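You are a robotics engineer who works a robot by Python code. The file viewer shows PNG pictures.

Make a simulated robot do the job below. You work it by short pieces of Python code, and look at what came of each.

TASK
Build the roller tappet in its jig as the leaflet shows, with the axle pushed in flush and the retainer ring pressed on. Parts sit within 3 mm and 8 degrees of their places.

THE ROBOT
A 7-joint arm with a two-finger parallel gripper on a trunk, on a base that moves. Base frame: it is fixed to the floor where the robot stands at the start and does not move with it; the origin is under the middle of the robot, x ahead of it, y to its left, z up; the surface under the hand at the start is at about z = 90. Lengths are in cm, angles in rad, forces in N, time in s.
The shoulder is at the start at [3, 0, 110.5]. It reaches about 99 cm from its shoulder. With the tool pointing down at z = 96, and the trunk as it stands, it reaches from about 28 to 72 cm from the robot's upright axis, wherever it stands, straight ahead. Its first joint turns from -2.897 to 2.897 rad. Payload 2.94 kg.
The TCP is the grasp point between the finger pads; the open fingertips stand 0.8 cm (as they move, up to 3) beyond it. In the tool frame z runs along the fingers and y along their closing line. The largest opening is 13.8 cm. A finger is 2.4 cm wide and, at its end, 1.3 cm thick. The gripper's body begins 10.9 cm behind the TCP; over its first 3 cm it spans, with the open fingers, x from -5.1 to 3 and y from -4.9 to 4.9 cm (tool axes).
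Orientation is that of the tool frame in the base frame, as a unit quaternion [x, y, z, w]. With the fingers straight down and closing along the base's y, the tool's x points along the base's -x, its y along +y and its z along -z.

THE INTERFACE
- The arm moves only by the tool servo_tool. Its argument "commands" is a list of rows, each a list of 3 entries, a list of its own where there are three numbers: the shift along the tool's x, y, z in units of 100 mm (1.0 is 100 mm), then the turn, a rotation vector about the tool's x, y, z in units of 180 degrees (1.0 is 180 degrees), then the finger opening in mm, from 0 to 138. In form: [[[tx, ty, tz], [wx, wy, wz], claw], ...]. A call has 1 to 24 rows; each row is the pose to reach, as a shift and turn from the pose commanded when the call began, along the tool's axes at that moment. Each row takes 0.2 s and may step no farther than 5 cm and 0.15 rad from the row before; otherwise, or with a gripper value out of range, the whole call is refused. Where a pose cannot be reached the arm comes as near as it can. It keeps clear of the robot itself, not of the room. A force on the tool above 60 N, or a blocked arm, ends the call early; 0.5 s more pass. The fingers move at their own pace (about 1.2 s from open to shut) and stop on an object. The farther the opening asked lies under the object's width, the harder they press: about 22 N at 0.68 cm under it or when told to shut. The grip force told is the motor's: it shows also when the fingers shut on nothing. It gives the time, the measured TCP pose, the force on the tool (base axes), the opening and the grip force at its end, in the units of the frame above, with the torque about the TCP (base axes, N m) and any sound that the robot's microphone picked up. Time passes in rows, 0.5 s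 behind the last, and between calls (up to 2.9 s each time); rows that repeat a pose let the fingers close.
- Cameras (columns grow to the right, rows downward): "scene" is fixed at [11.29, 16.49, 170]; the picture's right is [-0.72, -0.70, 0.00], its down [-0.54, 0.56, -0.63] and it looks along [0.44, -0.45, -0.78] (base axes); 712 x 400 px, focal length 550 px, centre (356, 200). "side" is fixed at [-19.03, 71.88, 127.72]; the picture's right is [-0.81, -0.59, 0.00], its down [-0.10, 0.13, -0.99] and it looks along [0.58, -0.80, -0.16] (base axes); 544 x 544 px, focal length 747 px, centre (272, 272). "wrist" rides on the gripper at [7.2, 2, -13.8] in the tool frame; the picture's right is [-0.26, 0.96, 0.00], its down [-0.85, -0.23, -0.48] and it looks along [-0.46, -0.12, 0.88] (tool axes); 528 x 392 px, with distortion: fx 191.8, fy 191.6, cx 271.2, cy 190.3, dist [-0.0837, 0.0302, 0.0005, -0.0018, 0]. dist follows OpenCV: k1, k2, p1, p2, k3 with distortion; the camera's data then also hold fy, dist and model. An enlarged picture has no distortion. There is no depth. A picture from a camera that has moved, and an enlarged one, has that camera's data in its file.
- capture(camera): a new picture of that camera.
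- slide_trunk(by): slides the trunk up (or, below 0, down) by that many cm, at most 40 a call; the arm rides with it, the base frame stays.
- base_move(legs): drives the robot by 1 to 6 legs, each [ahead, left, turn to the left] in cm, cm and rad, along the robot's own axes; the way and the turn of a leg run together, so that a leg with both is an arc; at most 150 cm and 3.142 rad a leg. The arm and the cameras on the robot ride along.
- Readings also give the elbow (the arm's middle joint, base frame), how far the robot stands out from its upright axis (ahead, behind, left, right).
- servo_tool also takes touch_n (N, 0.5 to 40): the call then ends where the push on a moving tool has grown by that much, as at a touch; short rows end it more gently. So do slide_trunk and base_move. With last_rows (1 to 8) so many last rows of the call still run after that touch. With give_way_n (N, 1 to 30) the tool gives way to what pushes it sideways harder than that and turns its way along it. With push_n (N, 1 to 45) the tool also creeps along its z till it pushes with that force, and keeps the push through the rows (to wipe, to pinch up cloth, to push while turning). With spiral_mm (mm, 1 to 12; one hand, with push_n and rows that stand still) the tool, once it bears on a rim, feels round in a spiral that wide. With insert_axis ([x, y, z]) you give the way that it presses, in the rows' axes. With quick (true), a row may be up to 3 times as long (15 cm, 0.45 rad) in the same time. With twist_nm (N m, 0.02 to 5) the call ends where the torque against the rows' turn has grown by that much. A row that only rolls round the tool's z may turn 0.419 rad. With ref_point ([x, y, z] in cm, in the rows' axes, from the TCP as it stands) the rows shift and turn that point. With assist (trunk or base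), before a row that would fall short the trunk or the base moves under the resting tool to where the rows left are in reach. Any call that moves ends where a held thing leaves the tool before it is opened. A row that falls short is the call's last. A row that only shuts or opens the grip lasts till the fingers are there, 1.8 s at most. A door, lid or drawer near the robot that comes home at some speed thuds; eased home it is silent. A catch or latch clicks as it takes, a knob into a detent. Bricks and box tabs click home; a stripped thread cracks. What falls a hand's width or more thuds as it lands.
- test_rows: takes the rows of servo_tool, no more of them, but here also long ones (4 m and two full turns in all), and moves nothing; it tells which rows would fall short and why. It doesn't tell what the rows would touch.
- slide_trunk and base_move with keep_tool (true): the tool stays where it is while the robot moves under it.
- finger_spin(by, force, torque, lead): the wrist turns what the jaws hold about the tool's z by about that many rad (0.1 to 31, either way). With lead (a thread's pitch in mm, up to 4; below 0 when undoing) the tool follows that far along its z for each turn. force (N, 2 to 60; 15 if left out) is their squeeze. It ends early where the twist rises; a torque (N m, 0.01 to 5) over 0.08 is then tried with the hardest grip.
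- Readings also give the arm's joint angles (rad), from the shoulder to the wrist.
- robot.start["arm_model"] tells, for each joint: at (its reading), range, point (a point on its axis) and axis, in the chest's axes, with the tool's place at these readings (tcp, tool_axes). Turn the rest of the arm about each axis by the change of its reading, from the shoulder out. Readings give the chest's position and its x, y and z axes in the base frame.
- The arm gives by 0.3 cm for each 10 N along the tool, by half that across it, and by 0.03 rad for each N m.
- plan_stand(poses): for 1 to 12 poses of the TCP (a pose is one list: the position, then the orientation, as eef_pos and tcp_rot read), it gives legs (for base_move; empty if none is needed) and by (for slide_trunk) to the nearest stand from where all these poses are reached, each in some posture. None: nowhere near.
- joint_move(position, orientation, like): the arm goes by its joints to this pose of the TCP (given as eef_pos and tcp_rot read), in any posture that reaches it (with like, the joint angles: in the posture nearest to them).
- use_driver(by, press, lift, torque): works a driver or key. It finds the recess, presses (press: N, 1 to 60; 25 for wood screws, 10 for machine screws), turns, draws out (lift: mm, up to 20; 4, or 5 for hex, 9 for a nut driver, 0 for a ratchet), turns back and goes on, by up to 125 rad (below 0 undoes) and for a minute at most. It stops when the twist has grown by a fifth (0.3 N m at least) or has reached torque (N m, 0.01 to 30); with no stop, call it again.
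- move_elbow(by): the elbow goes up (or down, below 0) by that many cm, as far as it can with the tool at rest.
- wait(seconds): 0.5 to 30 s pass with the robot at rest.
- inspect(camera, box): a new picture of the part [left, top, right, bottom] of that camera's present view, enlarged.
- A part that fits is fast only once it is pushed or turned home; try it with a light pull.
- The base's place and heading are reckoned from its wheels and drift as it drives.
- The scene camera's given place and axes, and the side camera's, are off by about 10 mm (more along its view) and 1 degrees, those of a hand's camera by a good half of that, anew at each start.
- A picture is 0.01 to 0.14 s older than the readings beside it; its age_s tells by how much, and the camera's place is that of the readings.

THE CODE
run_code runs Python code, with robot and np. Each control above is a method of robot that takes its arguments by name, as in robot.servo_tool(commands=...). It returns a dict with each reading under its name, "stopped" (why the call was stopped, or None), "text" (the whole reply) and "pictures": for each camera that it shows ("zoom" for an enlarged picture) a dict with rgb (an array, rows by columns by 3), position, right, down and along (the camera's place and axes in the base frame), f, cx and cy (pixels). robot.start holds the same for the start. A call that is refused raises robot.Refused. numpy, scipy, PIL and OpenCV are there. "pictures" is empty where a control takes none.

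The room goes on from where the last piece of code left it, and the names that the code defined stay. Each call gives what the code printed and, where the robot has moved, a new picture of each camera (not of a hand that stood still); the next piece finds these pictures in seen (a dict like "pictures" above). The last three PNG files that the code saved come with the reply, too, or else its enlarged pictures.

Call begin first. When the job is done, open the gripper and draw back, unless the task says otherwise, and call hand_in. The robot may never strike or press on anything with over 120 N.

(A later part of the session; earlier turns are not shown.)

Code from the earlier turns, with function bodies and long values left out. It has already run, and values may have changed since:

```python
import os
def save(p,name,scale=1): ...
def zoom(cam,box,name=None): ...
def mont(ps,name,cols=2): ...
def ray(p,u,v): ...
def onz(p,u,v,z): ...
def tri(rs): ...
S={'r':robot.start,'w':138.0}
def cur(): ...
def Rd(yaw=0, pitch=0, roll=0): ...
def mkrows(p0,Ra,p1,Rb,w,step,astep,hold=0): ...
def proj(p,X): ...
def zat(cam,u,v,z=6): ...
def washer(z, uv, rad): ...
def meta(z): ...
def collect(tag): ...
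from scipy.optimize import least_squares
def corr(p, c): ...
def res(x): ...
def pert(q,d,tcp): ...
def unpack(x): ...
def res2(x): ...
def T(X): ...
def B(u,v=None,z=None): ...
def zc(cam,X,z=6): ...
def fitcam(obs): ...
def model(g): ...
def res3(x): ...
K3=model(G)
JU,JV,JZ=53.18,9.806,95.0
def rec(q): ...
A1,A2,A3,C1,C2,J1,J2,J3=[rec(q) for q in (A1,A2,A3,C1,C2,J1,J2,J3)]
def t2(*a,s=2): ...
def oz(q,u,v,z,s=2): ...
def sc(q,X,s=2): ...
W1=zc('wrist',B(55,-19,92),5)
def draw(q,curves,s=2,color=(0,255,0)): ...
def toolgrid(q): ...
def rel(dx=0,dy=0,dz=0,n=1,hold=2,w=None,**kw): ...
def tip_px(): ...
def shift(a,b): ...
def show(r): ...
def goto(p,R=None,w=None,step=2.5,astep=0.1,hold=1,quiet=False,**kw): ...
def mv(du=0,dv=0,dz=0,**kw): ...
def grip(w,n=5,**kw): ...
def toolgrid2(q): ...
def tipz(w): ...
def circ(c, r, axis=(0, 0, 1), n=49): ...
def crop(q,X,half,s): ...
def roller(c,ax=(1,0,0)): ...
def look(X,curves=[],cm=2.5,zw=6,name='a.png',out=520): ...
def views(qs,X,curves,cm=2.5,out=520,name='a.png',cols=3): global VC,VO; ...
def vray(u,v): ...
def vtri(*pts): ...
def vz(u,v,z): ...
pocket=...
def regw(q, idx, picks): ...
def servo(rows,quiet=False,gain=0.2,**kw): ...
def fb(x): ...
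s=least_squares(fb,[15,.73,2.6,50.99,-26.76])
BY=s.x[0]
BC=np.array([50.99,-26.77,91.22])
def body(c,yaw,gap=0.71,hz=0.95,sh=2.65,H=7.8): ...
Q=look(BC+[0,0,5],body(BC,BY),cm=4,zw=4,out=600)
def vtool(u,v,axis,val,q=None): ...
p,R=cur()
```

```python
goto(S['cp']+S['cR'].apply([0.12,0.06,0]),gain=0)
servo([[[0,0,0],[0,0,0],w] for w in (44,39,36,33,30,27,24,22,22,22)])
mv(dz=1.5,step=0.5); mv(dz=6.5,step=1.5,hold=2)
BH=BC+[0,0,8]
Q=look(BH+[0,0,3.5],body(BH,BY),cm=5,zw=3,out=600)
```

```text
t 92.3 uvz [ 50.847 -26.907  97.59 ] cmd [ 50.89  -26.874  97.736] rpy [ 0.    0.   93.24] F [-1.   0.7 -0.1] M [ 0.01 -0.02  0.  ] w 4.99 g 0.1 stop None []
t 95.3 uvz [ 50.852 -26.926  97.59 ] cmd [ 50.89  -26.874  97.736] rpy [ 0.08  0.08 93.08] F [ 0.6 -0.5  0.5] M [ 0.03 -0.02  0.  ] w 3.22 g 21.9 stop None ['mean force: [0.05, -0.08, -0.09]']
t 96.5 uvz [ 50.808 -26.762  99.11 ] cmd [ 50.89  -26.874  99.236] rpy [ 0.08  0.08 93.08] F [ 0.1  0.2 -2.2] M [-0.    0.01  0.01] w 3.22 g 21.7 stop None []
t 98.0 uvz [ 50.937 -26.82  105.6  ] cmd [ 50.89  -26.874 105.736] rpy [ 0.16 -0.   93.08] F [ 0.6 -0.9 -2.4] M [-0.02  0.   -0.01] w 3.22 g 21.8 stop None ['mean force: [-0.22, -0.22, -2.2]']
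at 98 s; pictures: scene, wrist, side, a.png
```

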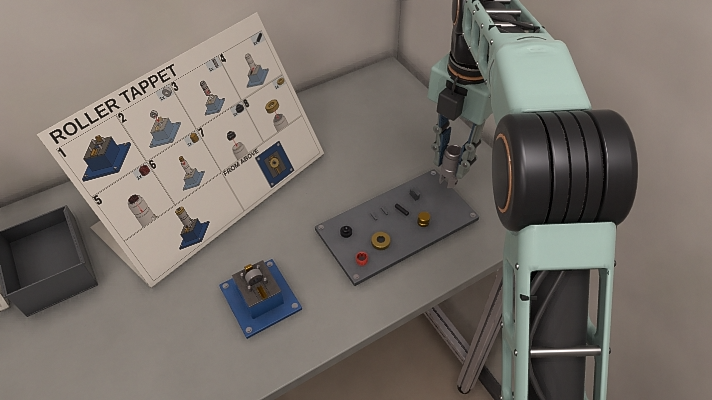

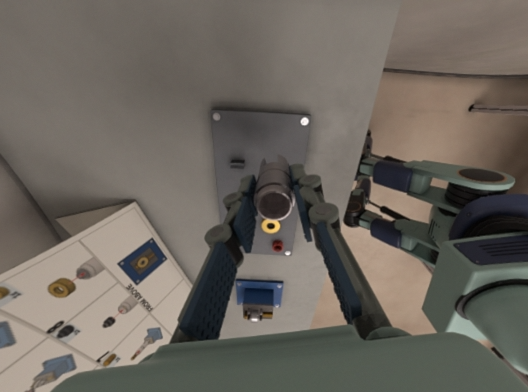

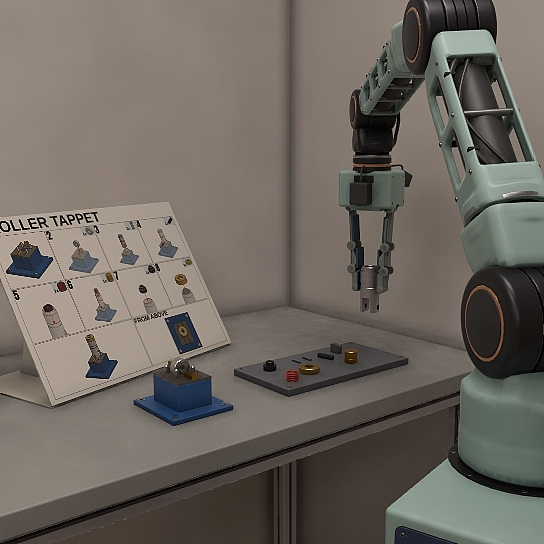

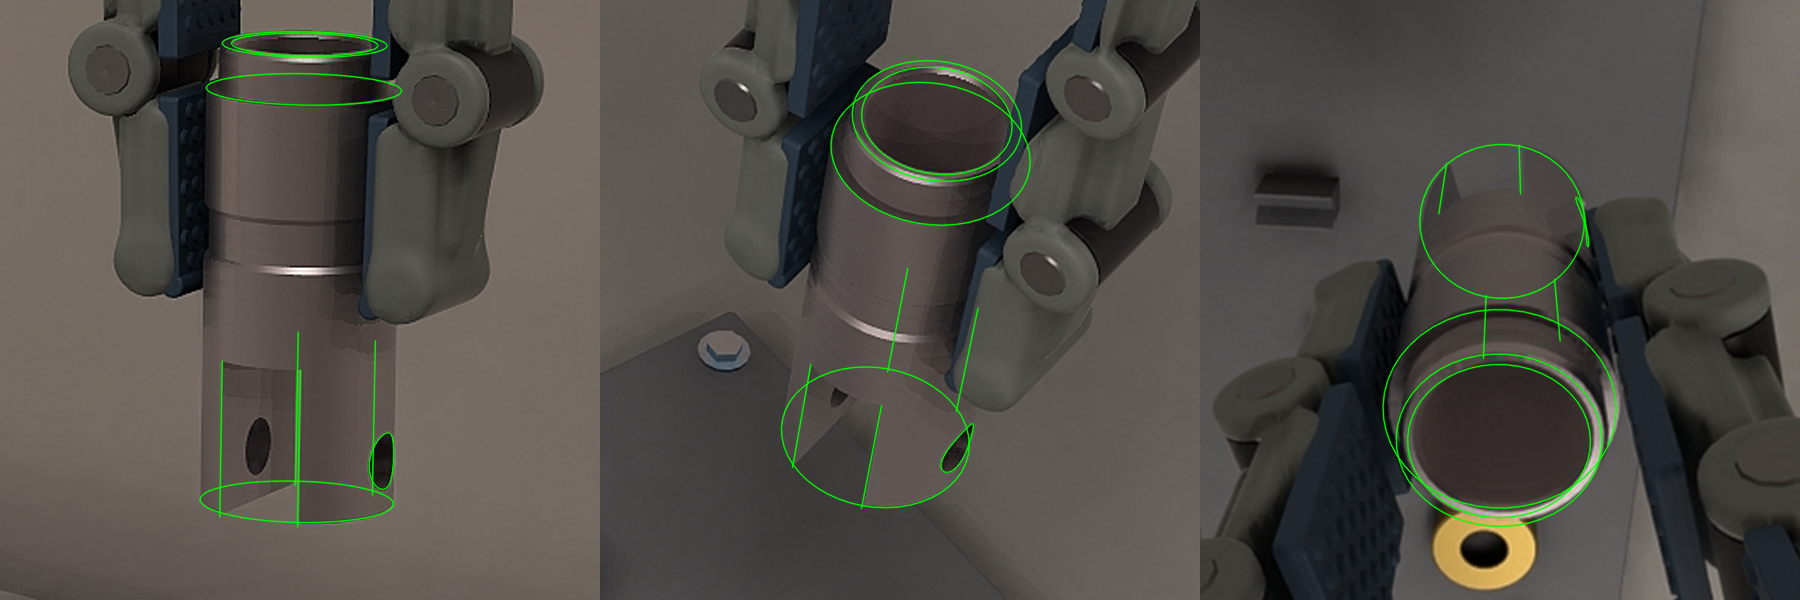

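```python
goto(B(52,-10,107),Rd(84),hold=0)
goto(B(JU-0.12,JV-0.05,106.5),Rd(75),hold=1)
goto(B(JU-0.12,JV-0.05,104.1),step=0.7,hold=3,touch_n=3)
BH=np.array([JU,JV,97.6]); RJ=np.array([JU,JV-0.03,95.91])
red=lambda cs:[(c,(255,0,0)) if not isinstance(c,tuple) else c for c in cs]
Q=look([JU,JV,97.6],body(BH,0)+red(roller(RJ))+pocket[1:],cm=2.8,out=600)
Q2=look([JU,JV,104],body(BH,0),cm=2.8,out=600,name='b.png',zw=3)
```

```text
t 100.0 uvz [ 51.91   -9.933 106.93 ] cmd [ 52. -10. 107.] rpy [-0.14 -0.33 84.  ] F [ 0.2 -0.3 -3.3] M [ 0.02 -0.03 -0.02] w 3.22 g 21.3 stop None []
t 102.2 uvz [ 52.895   9.649 106.53 ] cmd [ 53.06    9.756 106.5  ] rpy [-0.16 -0.02 75.14] F [-0.2 -0.1 -2.6] M [ 0.    0.02 -0.02] w 3.22 g 21.6 stop None []
t 103.9 uvz [ 53.141   9.736 103.92 ] cmd [ 53.06    9.756 104.1  ] rpy [-0.16 -0.02 75.14] F [ 0.2 -0.1 -2.6] M [-0.03 -0.01 -0.01] w 3.22 g 21.8 stop None ['mean force: [0.14, -0.16, -2.67]']
at 104 s; pictures: scene, wrist, side, a.png, b.png
```

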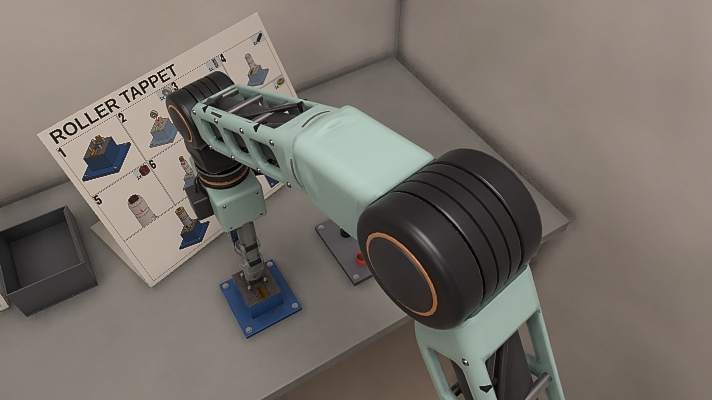

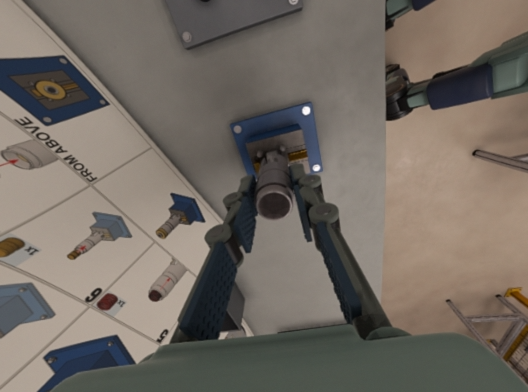

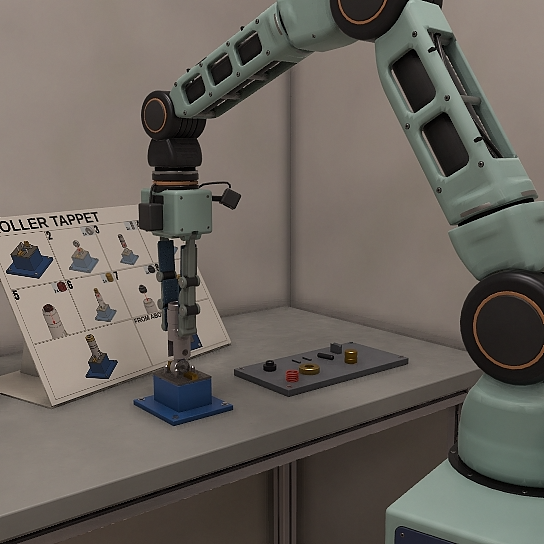

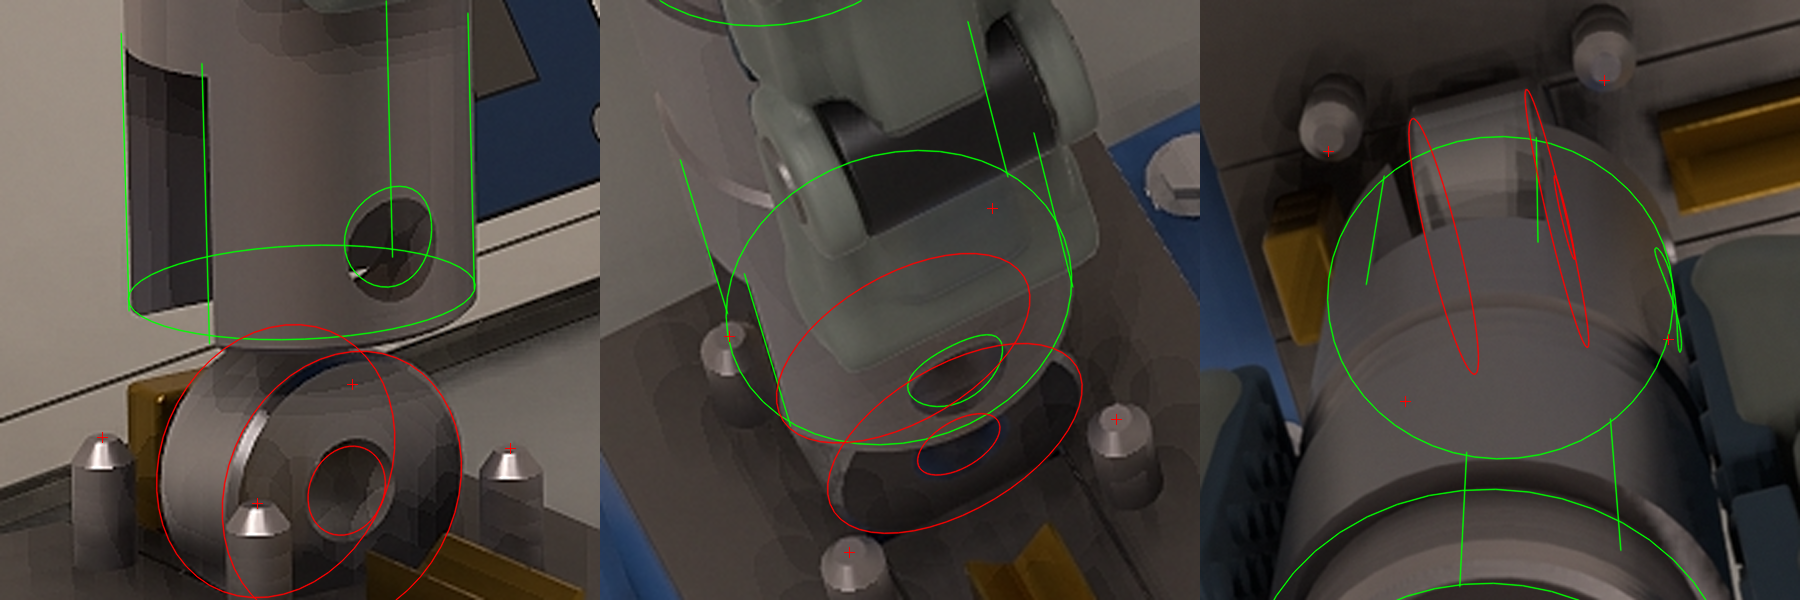

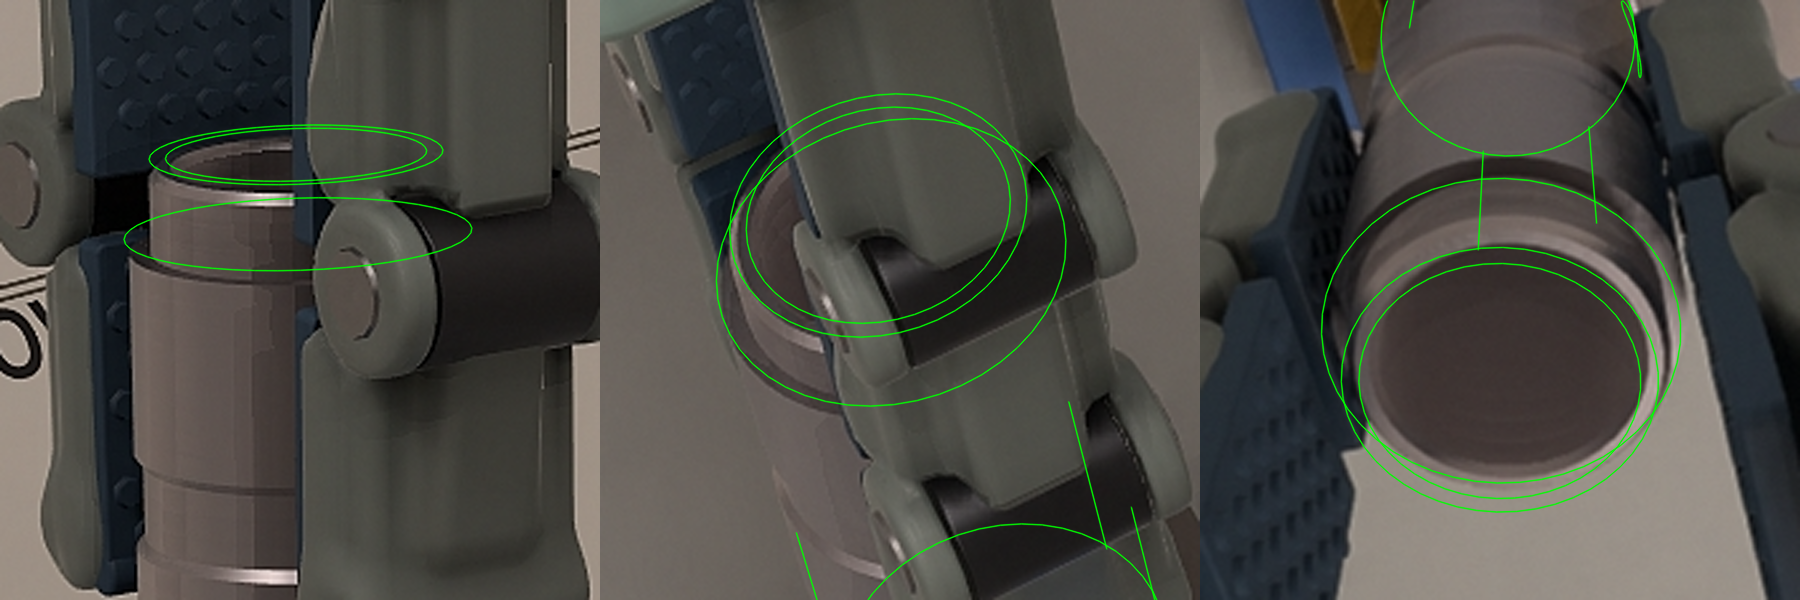

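```python
views(Q,np.array([JU,JV,97.6]),[],cm=2.8,out=600)
Q[2]=regw(Q[2],2,[(K3['pinFR'],1329,138),(K3['pinNR'],1604,66)])
BH=np.array([JU-0.04,JV,97.48])
def bright(q,g=0.6):
    r=dict(q); r['rgb']=(255*(np.asarray(q['rgb'])/255.)**g).astype(np.uint8); return r
views([bright(q) for q in Q[::2]],np.array([JU,JV,97.5]),body(BH,0)+red(roller(RJ))+pocket[1:],cm=2.4,out=850)
```

```text
cam shift [0.031 0.116 0.051]
at 104 s; pictures: a.png
```

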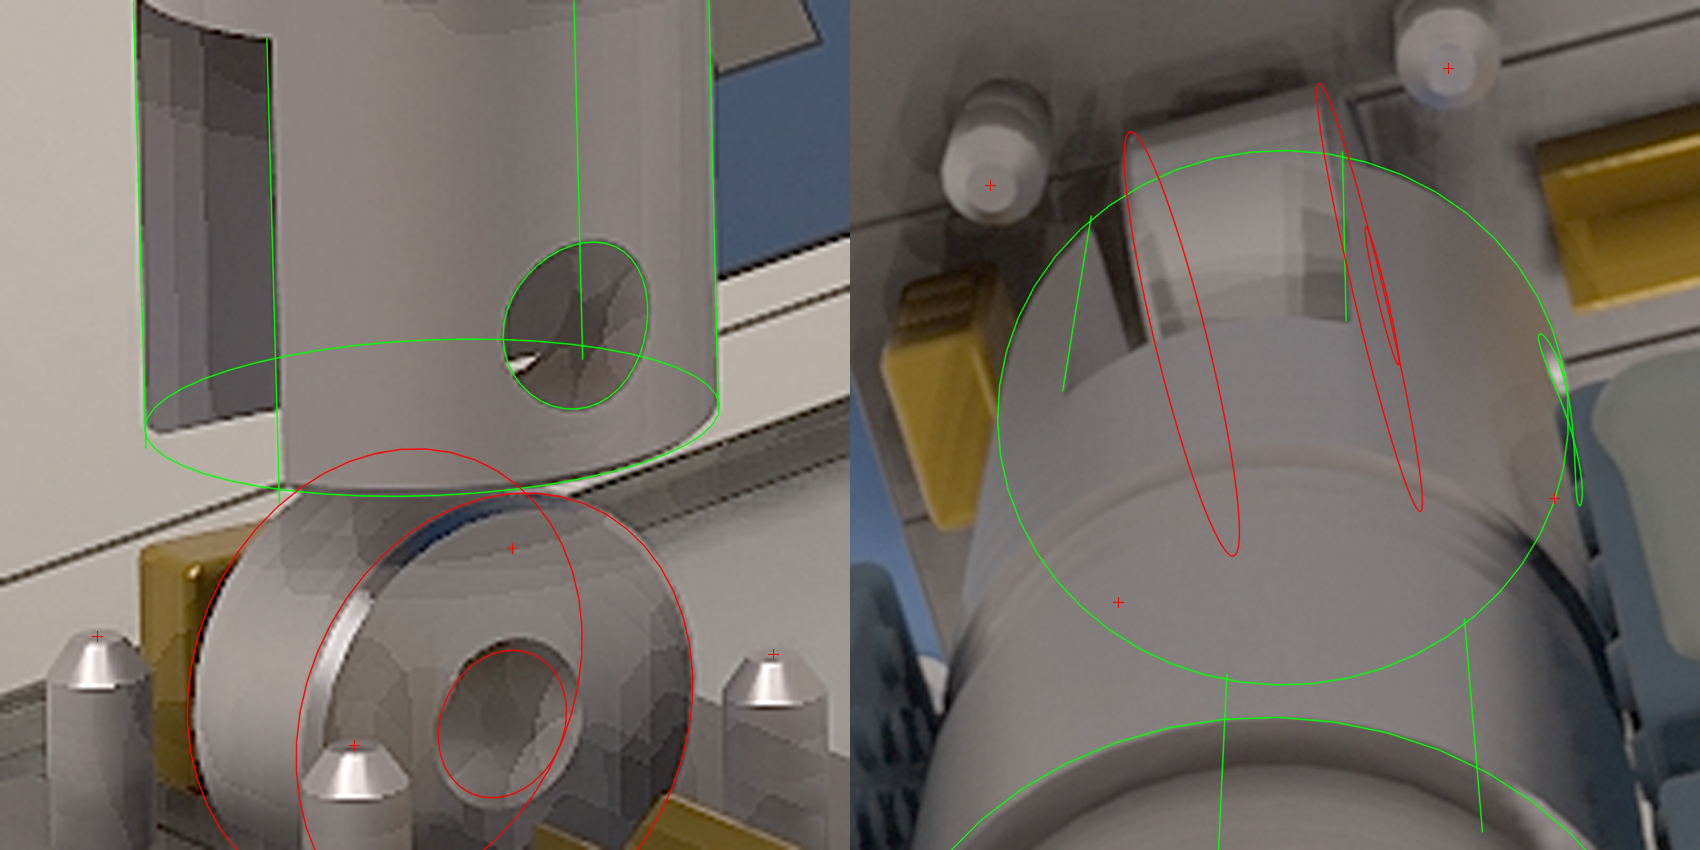

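```python
r=mv(du=0.02,dz=-1.1,step=0.1,hold=2,touch_n=3)
if not r['stopped']:
    r=mv(dz=-1.7,step=0.1,hold=2,touch_n=4)
BH=np.array([JU,JV,95.0])
Q=look([JU,JV,96.3],body(BH,0)+pocket[1:],cm=2.8,out=600)
```

```text
t 106.9 uvz [ 53.068   9.892 102.86 ] cmd [ 53.08    9.756 103.   ] rpy [-0.16 -0.02 75.14] F [ 0.2  0.4 -2.9] M [ 0.01 -0.03  0.04] w 3.22 g 21.2 stop None ['mean force: [-0.11, 0.26, -2.04]']
t 111.2 uvz [ 52.93    9.751 101.51 ] cmd [ 53.08    9.756 101.51 ] rpy [-0.16 -0.02 75.14] F [ 0.1  0.5 -3.4] M [-0.01  0.03 -0.01] w 3.22 g 21.2 stop stopped in row 19: the force on the tool changed by as much as was asked; the commanded po ["stopped in row 19: the force on the tool changed by as much as was asked; the commanded pose now lies on the row's line, as far along as the tool got"]
at 111 s; pictures: scene, wrist, side, a.png
```

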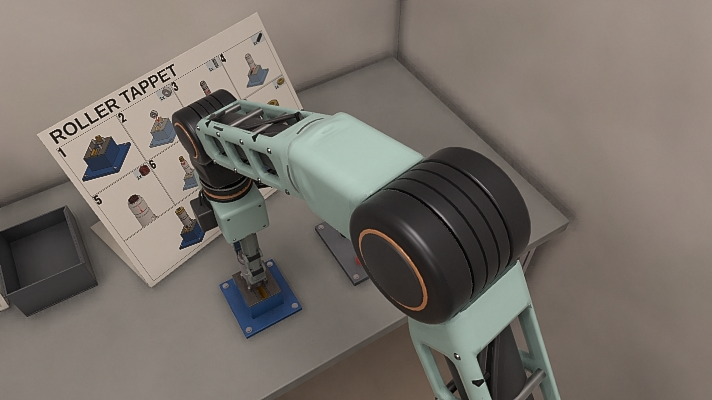

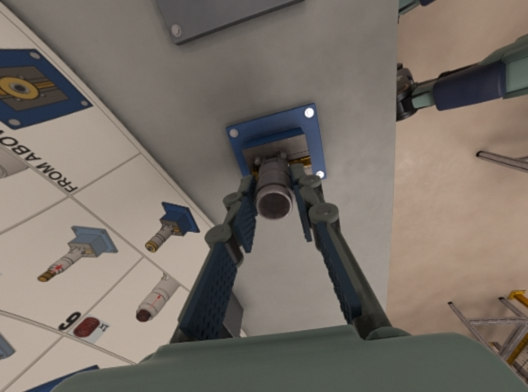

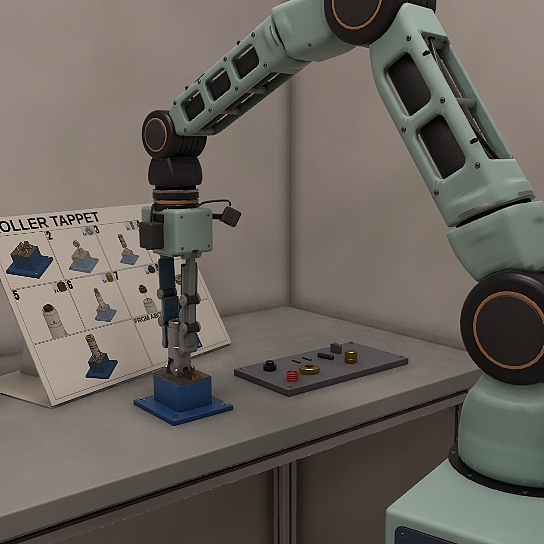

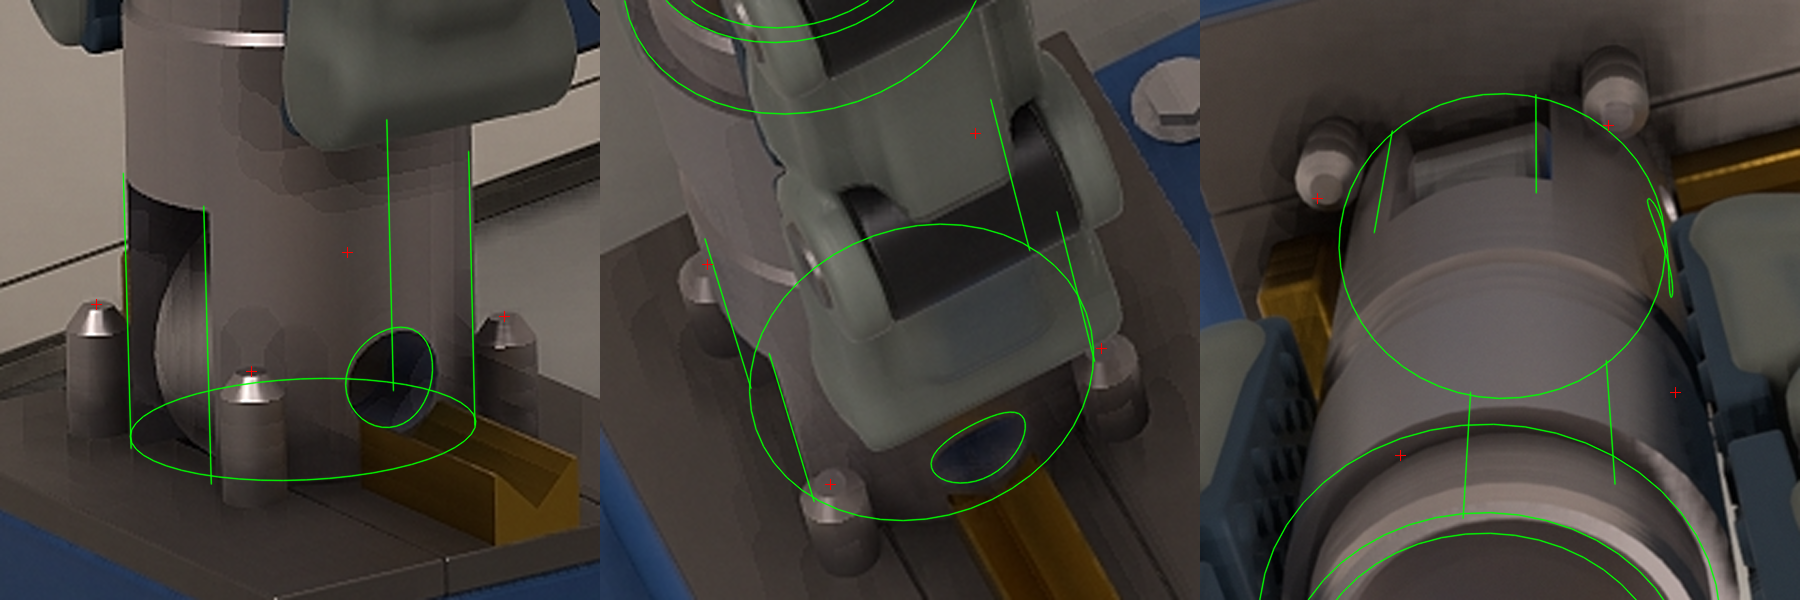

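```python
goto(S['cp']+[0,0,-0.03],Rd(74.6),gain=0)
servo([[[0,0,0],[0,0,0],w] for w in (28,32,36,42,46,46)])
mv(dz=7.5,step=1.2,hold=2)
Q=look([JU,JV,96.3],body(BH,0)+pocket[1:],cm=2.8,out=600)
Q2=look([JU,JV,102.3],body(BH,0),cm=2.8,out=600,name='b.png')
```

```text
t 111.6 uvz [ 52.952   9.747 101.51 ] cmd [ 53.08    9.756 101.48 ] rpy [-0.25  0.05 74.63] F [ 0.1  0.4 -3.1] M [-0.06 -0.02  0.  ] w 3.22 g 21.7 stop None []
t 113.4 uvz [ 52.981   9.755 101.46 ] cmd [ 53.08    9.756 101.48 ] rpy [-0.25  0.05 74.63] F [ 0.4  0.1 -0.1] M [0.   0.03 0.01] w 4.6 g 0.0 stop None ['mean force: [-0.08, 0.01, -0.44]']
t 115.3 uvz [ 53.101   9.652 108.95 ] cmd [ 53.08    9.756 108.98 ] rpy [-0.25  0.05 74.63] F [-0.   0.8  0. ] M [0.02 0.01 0.  ] w 4.6 g 0.1 stop None ['mean force: [-0.27, 0.01, -0.07]']
at 115 s; pictures: scene, wrist, side, a.png, b.png
```

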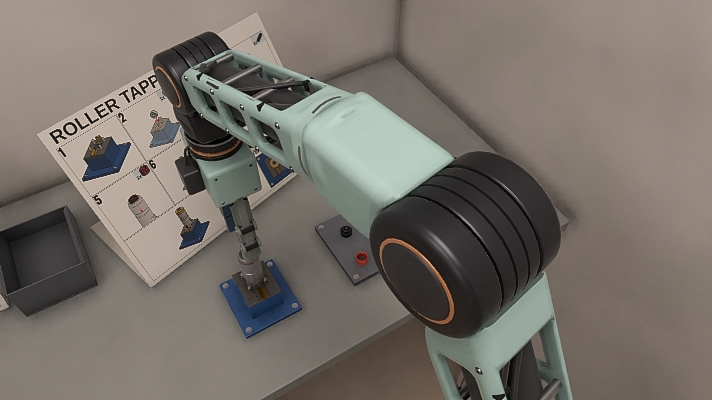

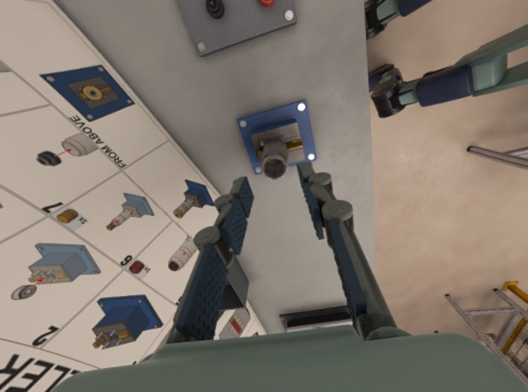

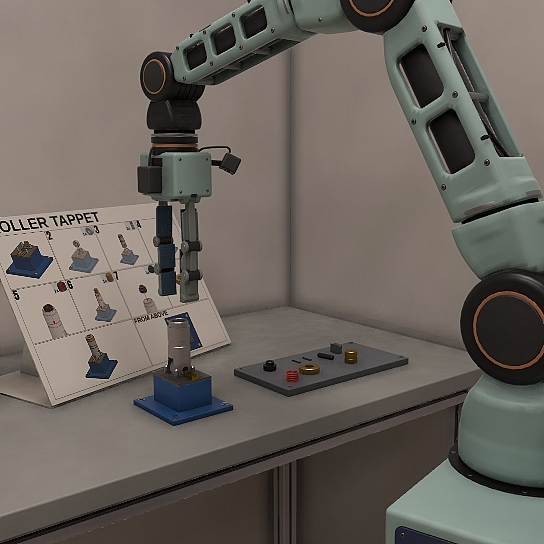

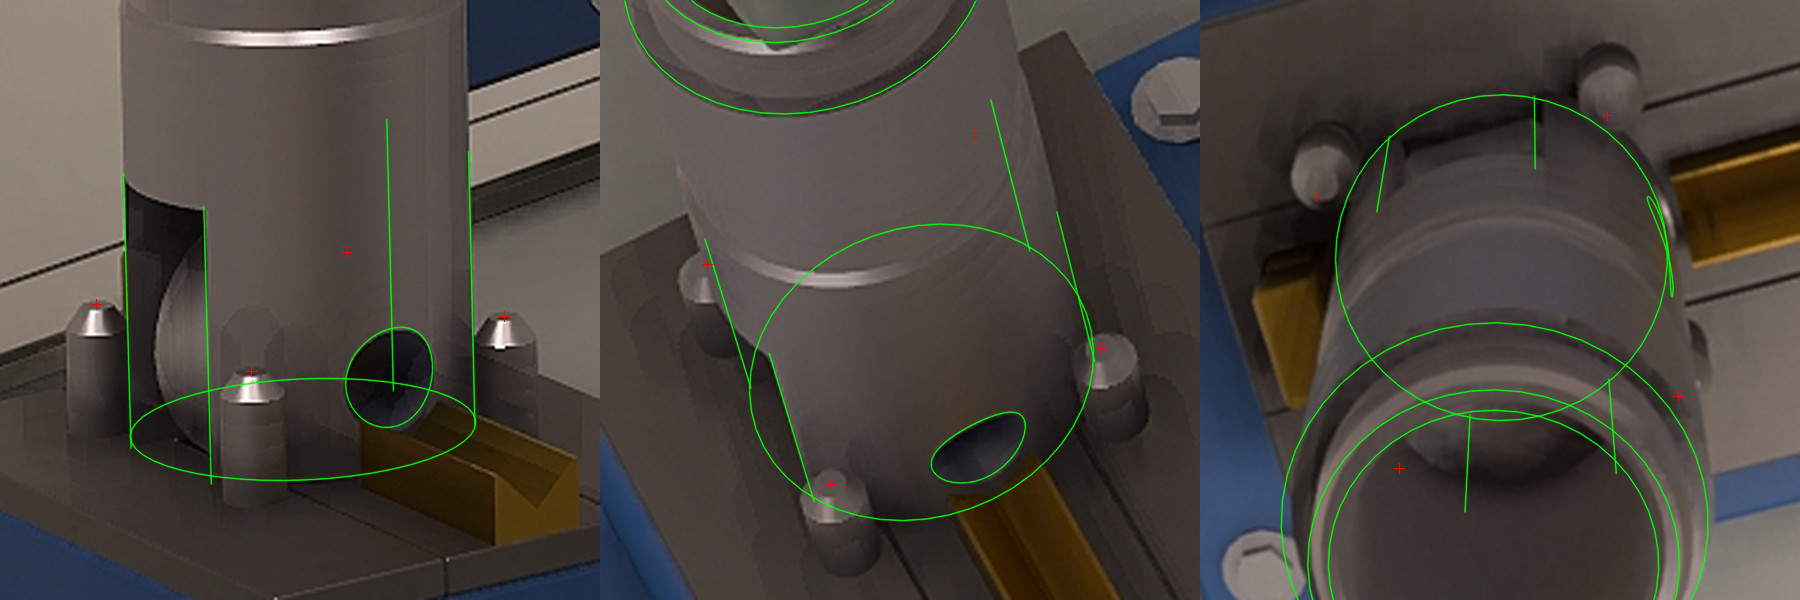

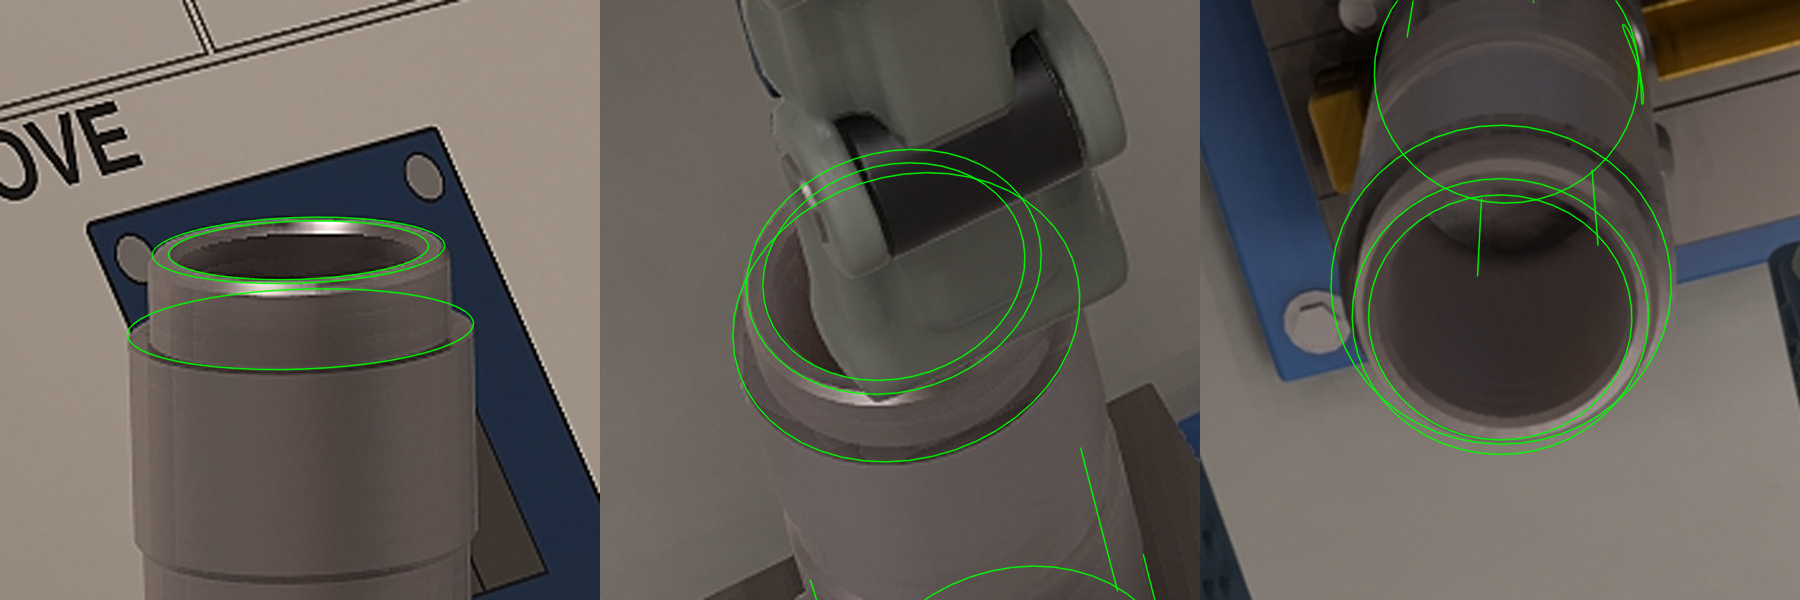

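```python
goto(B(52,-5,110),Rd(40),w=30,hold=0)
goto(B(54.8,-20.1,102),Rd(0),w=30,hold=3)
def axle(c,yaw,L=3.2,r=0.42,pitch=0):
    a=np.radians(yaw);b=np.radians(pitch); e=np.array([np.cos(a)*np.cos(b),np.sin(a)*np.cos(b),np.sin(b)]); c=np.array(c,float)
    return [circ(c+e*s*(L/2-0.15),r,e) for s in(-1,1)]+[circ(c+e*s*L/2,r-0.15,e) for s in(-1,1)]
n0=oz(W1,405,300,91.64); n1=oz(W1,492,476,91.64); print(n0,n1,np.linalg.norm(n1-n0),np.degrees(np.arctan2(*(n1-n0)[[1,0]])))
print('vblock',[oz(W1,*p,91.23) for p in((243,478),(272,597))],'chock',[oz(W1,*p,91.5) for p in((622,390),(646,385))])
AC=(n0+n1)/2; AY=np.degrees(np.arctan2(*(n1-n0)[[1,0]]))
Q=look(AC,axle(AC,AY),cm=2.3,out=600)
views([bright(q) for q in [A3,C2]+Q[2:]],AC,axle(AC,AY),cm=2.3,out=600)
```

```text
t 117.2 uvz [ 51.812  -4.969 109.93 ] cmd [ 51.962  -4.994 109.986] rpy [-0.08 -0.22 39.99] F [ 0.1  0.2 -0.3] M [-0.03  0.03  0.01] w 2.97 g 0.0 stop None []
t 119.2 uvz [ 54.741 -20.19  101.91 ] cmd [ 54.788 -20.118 101.982] rpy [ 0.   -0.34  0.  ] F [ 0.2 -0.3  0.5] M [-0.   -0.02  0.02] w 2.97 g 0.0 stop None ['mean force: [0.28, -0.48, -0.19]']
[ 53.189 -20.451  91.64 ] [ 56.188 -19.772  91.64 ] 3.0747731848627886 12.75231730353716
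vblock [array([ 55.389, -23.709,  91.23 ]), array([ 57.397, -23.733,  91.23 ])] chock [array([ 55.343, -17.51 ,  91.5  ]), array([ 55.351, -17.134,  91.5  ])]
at 119 s; pictures: scene, wrist, side, a.png
```

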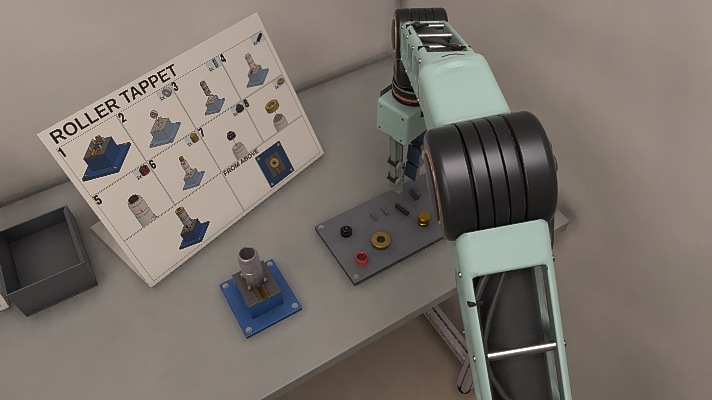

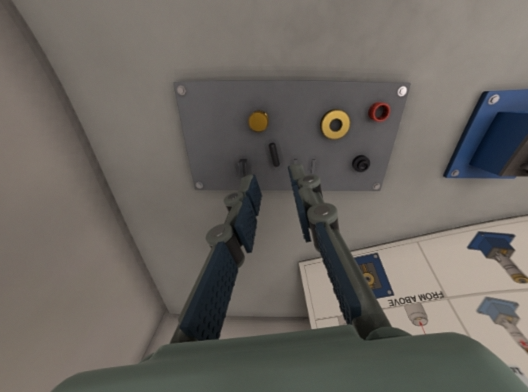

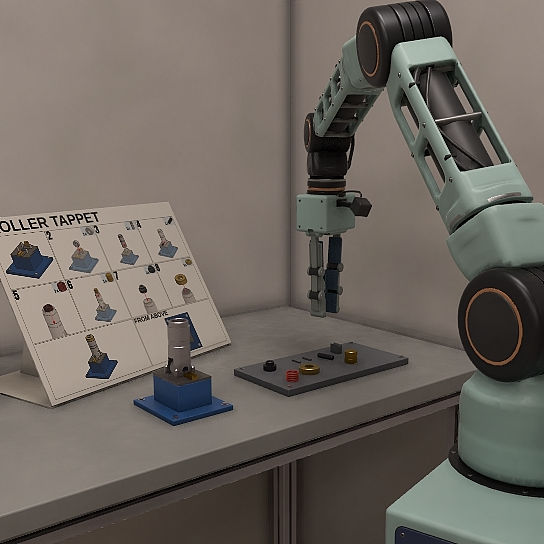

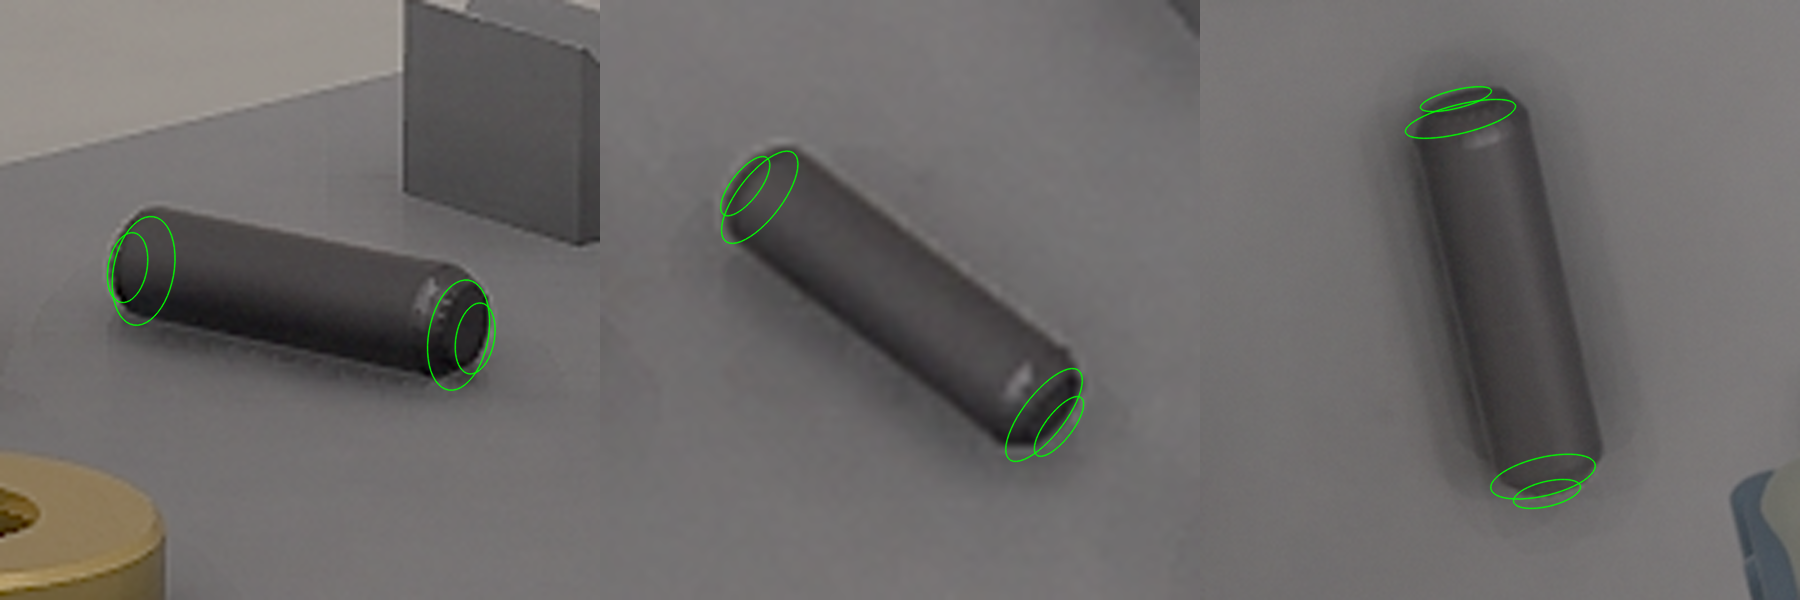

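```python
def axle(c,yaw,L=3.1,r=0.44,pitch=0):
    a=np.radians(yaw);b=np.radians(pitch); e=np.array([np.cos(a)*np.cos(b),np.sin(a)*np.cos(b),np.sin(b)]); c=np.array(c,float)
    return [circ(c+e*s*(L/2-0.2),r,e) for s in(-1,1)]+[circ(c+e*s*L/2,r-0.17,e) for s in(-1,1)]
AC=np.array([54.76,-20.13,91.68]); AY=12
goto(B(AC[0]-0.1,AC[1]+0.06,96.0),Rd(-15+AY),w=15,step=1.5,hold=2)
Q=look(AC,axle(AC,AY),cm=2.6,out=600)
print([vtool(*(proj(VC[2],B(AC))[0]+[1200,0]),2,96-91.68)])
```

```text
t 120.5 uvz [ 54.733 -20.006  95.91 ] cmd [ 54.675 -20.057  95.982] rpy [ 0.23 -0.11 -2.52] F [0.  0.2 1.4] M [-0.02  0.01  0.03] w 1.54 g 0.0 stop None ['mean force: [0.35, -0.25, -0.4]']
[array([-0.03 , -0.156,  4.32 ])]
at 121 s; pictures: scene, wrist, side, a.png
```

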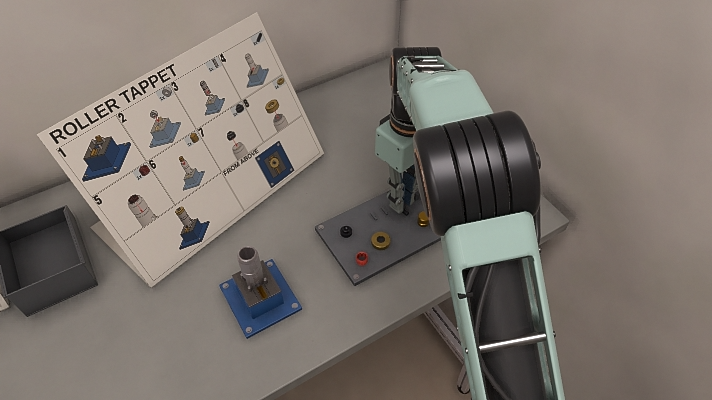

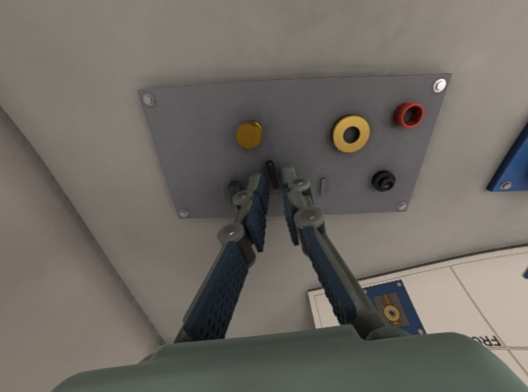

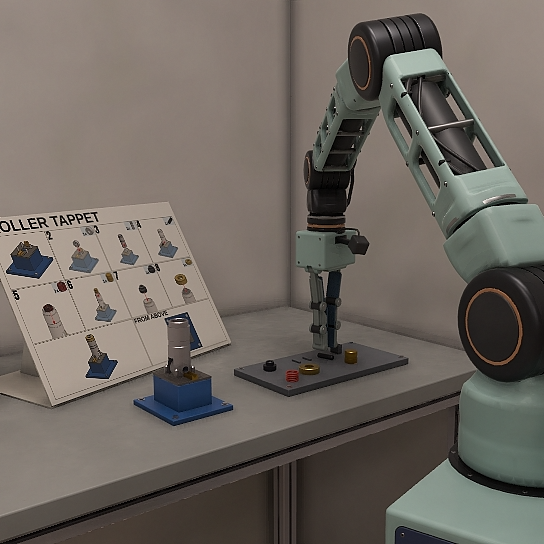

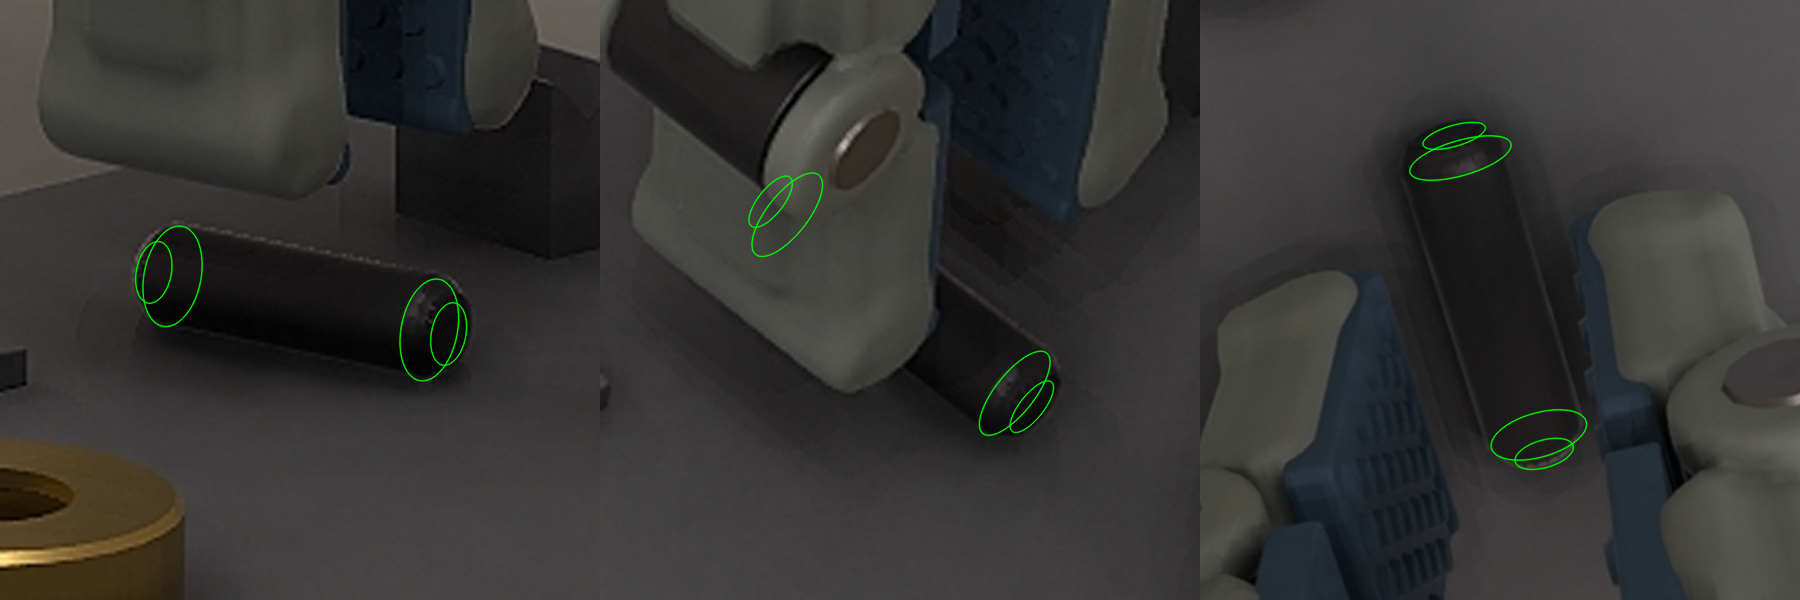

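```python
goto(S['cp']+S['cR'].apply([0.1,-0.14,0.9]),gain=0,hold=1)
r=mv(dz=-1.3,step=0.1,hold=2,touch_n=2.5)
Q=look(AC,axle(AC,AY),cm=2.6,out=600)
```

```text
t 121.1 uvz [ 54.819 -20.252  94.89 ] cmd [ 54.606 -20.214  95.082] rpy [ 0.23 -0.11 -2.52] F [-0.5  0.8 -0.9] M [ 0.01 -0.03 -0.03] w 1.54 g 0.0 stop None []
t 124.2 uvz [ 54.674 -20.249  94.02 ] cmd [ 54.606 -20.214  94.02 ] rpy [ 0.12 -0.11 -2.52] F [-0.5 -0.2  0.1] M [-0.01 -0.    0.02] w 1.54 g 0.1 stop stopped in row 13: the force on the tool changed by as much as was asked; the commanded po ["stopped in row 13: the force on the tool changed by as much as was asked; the commanded pose now lies on the row's line, as far along as the tool got"]
at 124 s; pictures: scene, wrist, side, a.png
```

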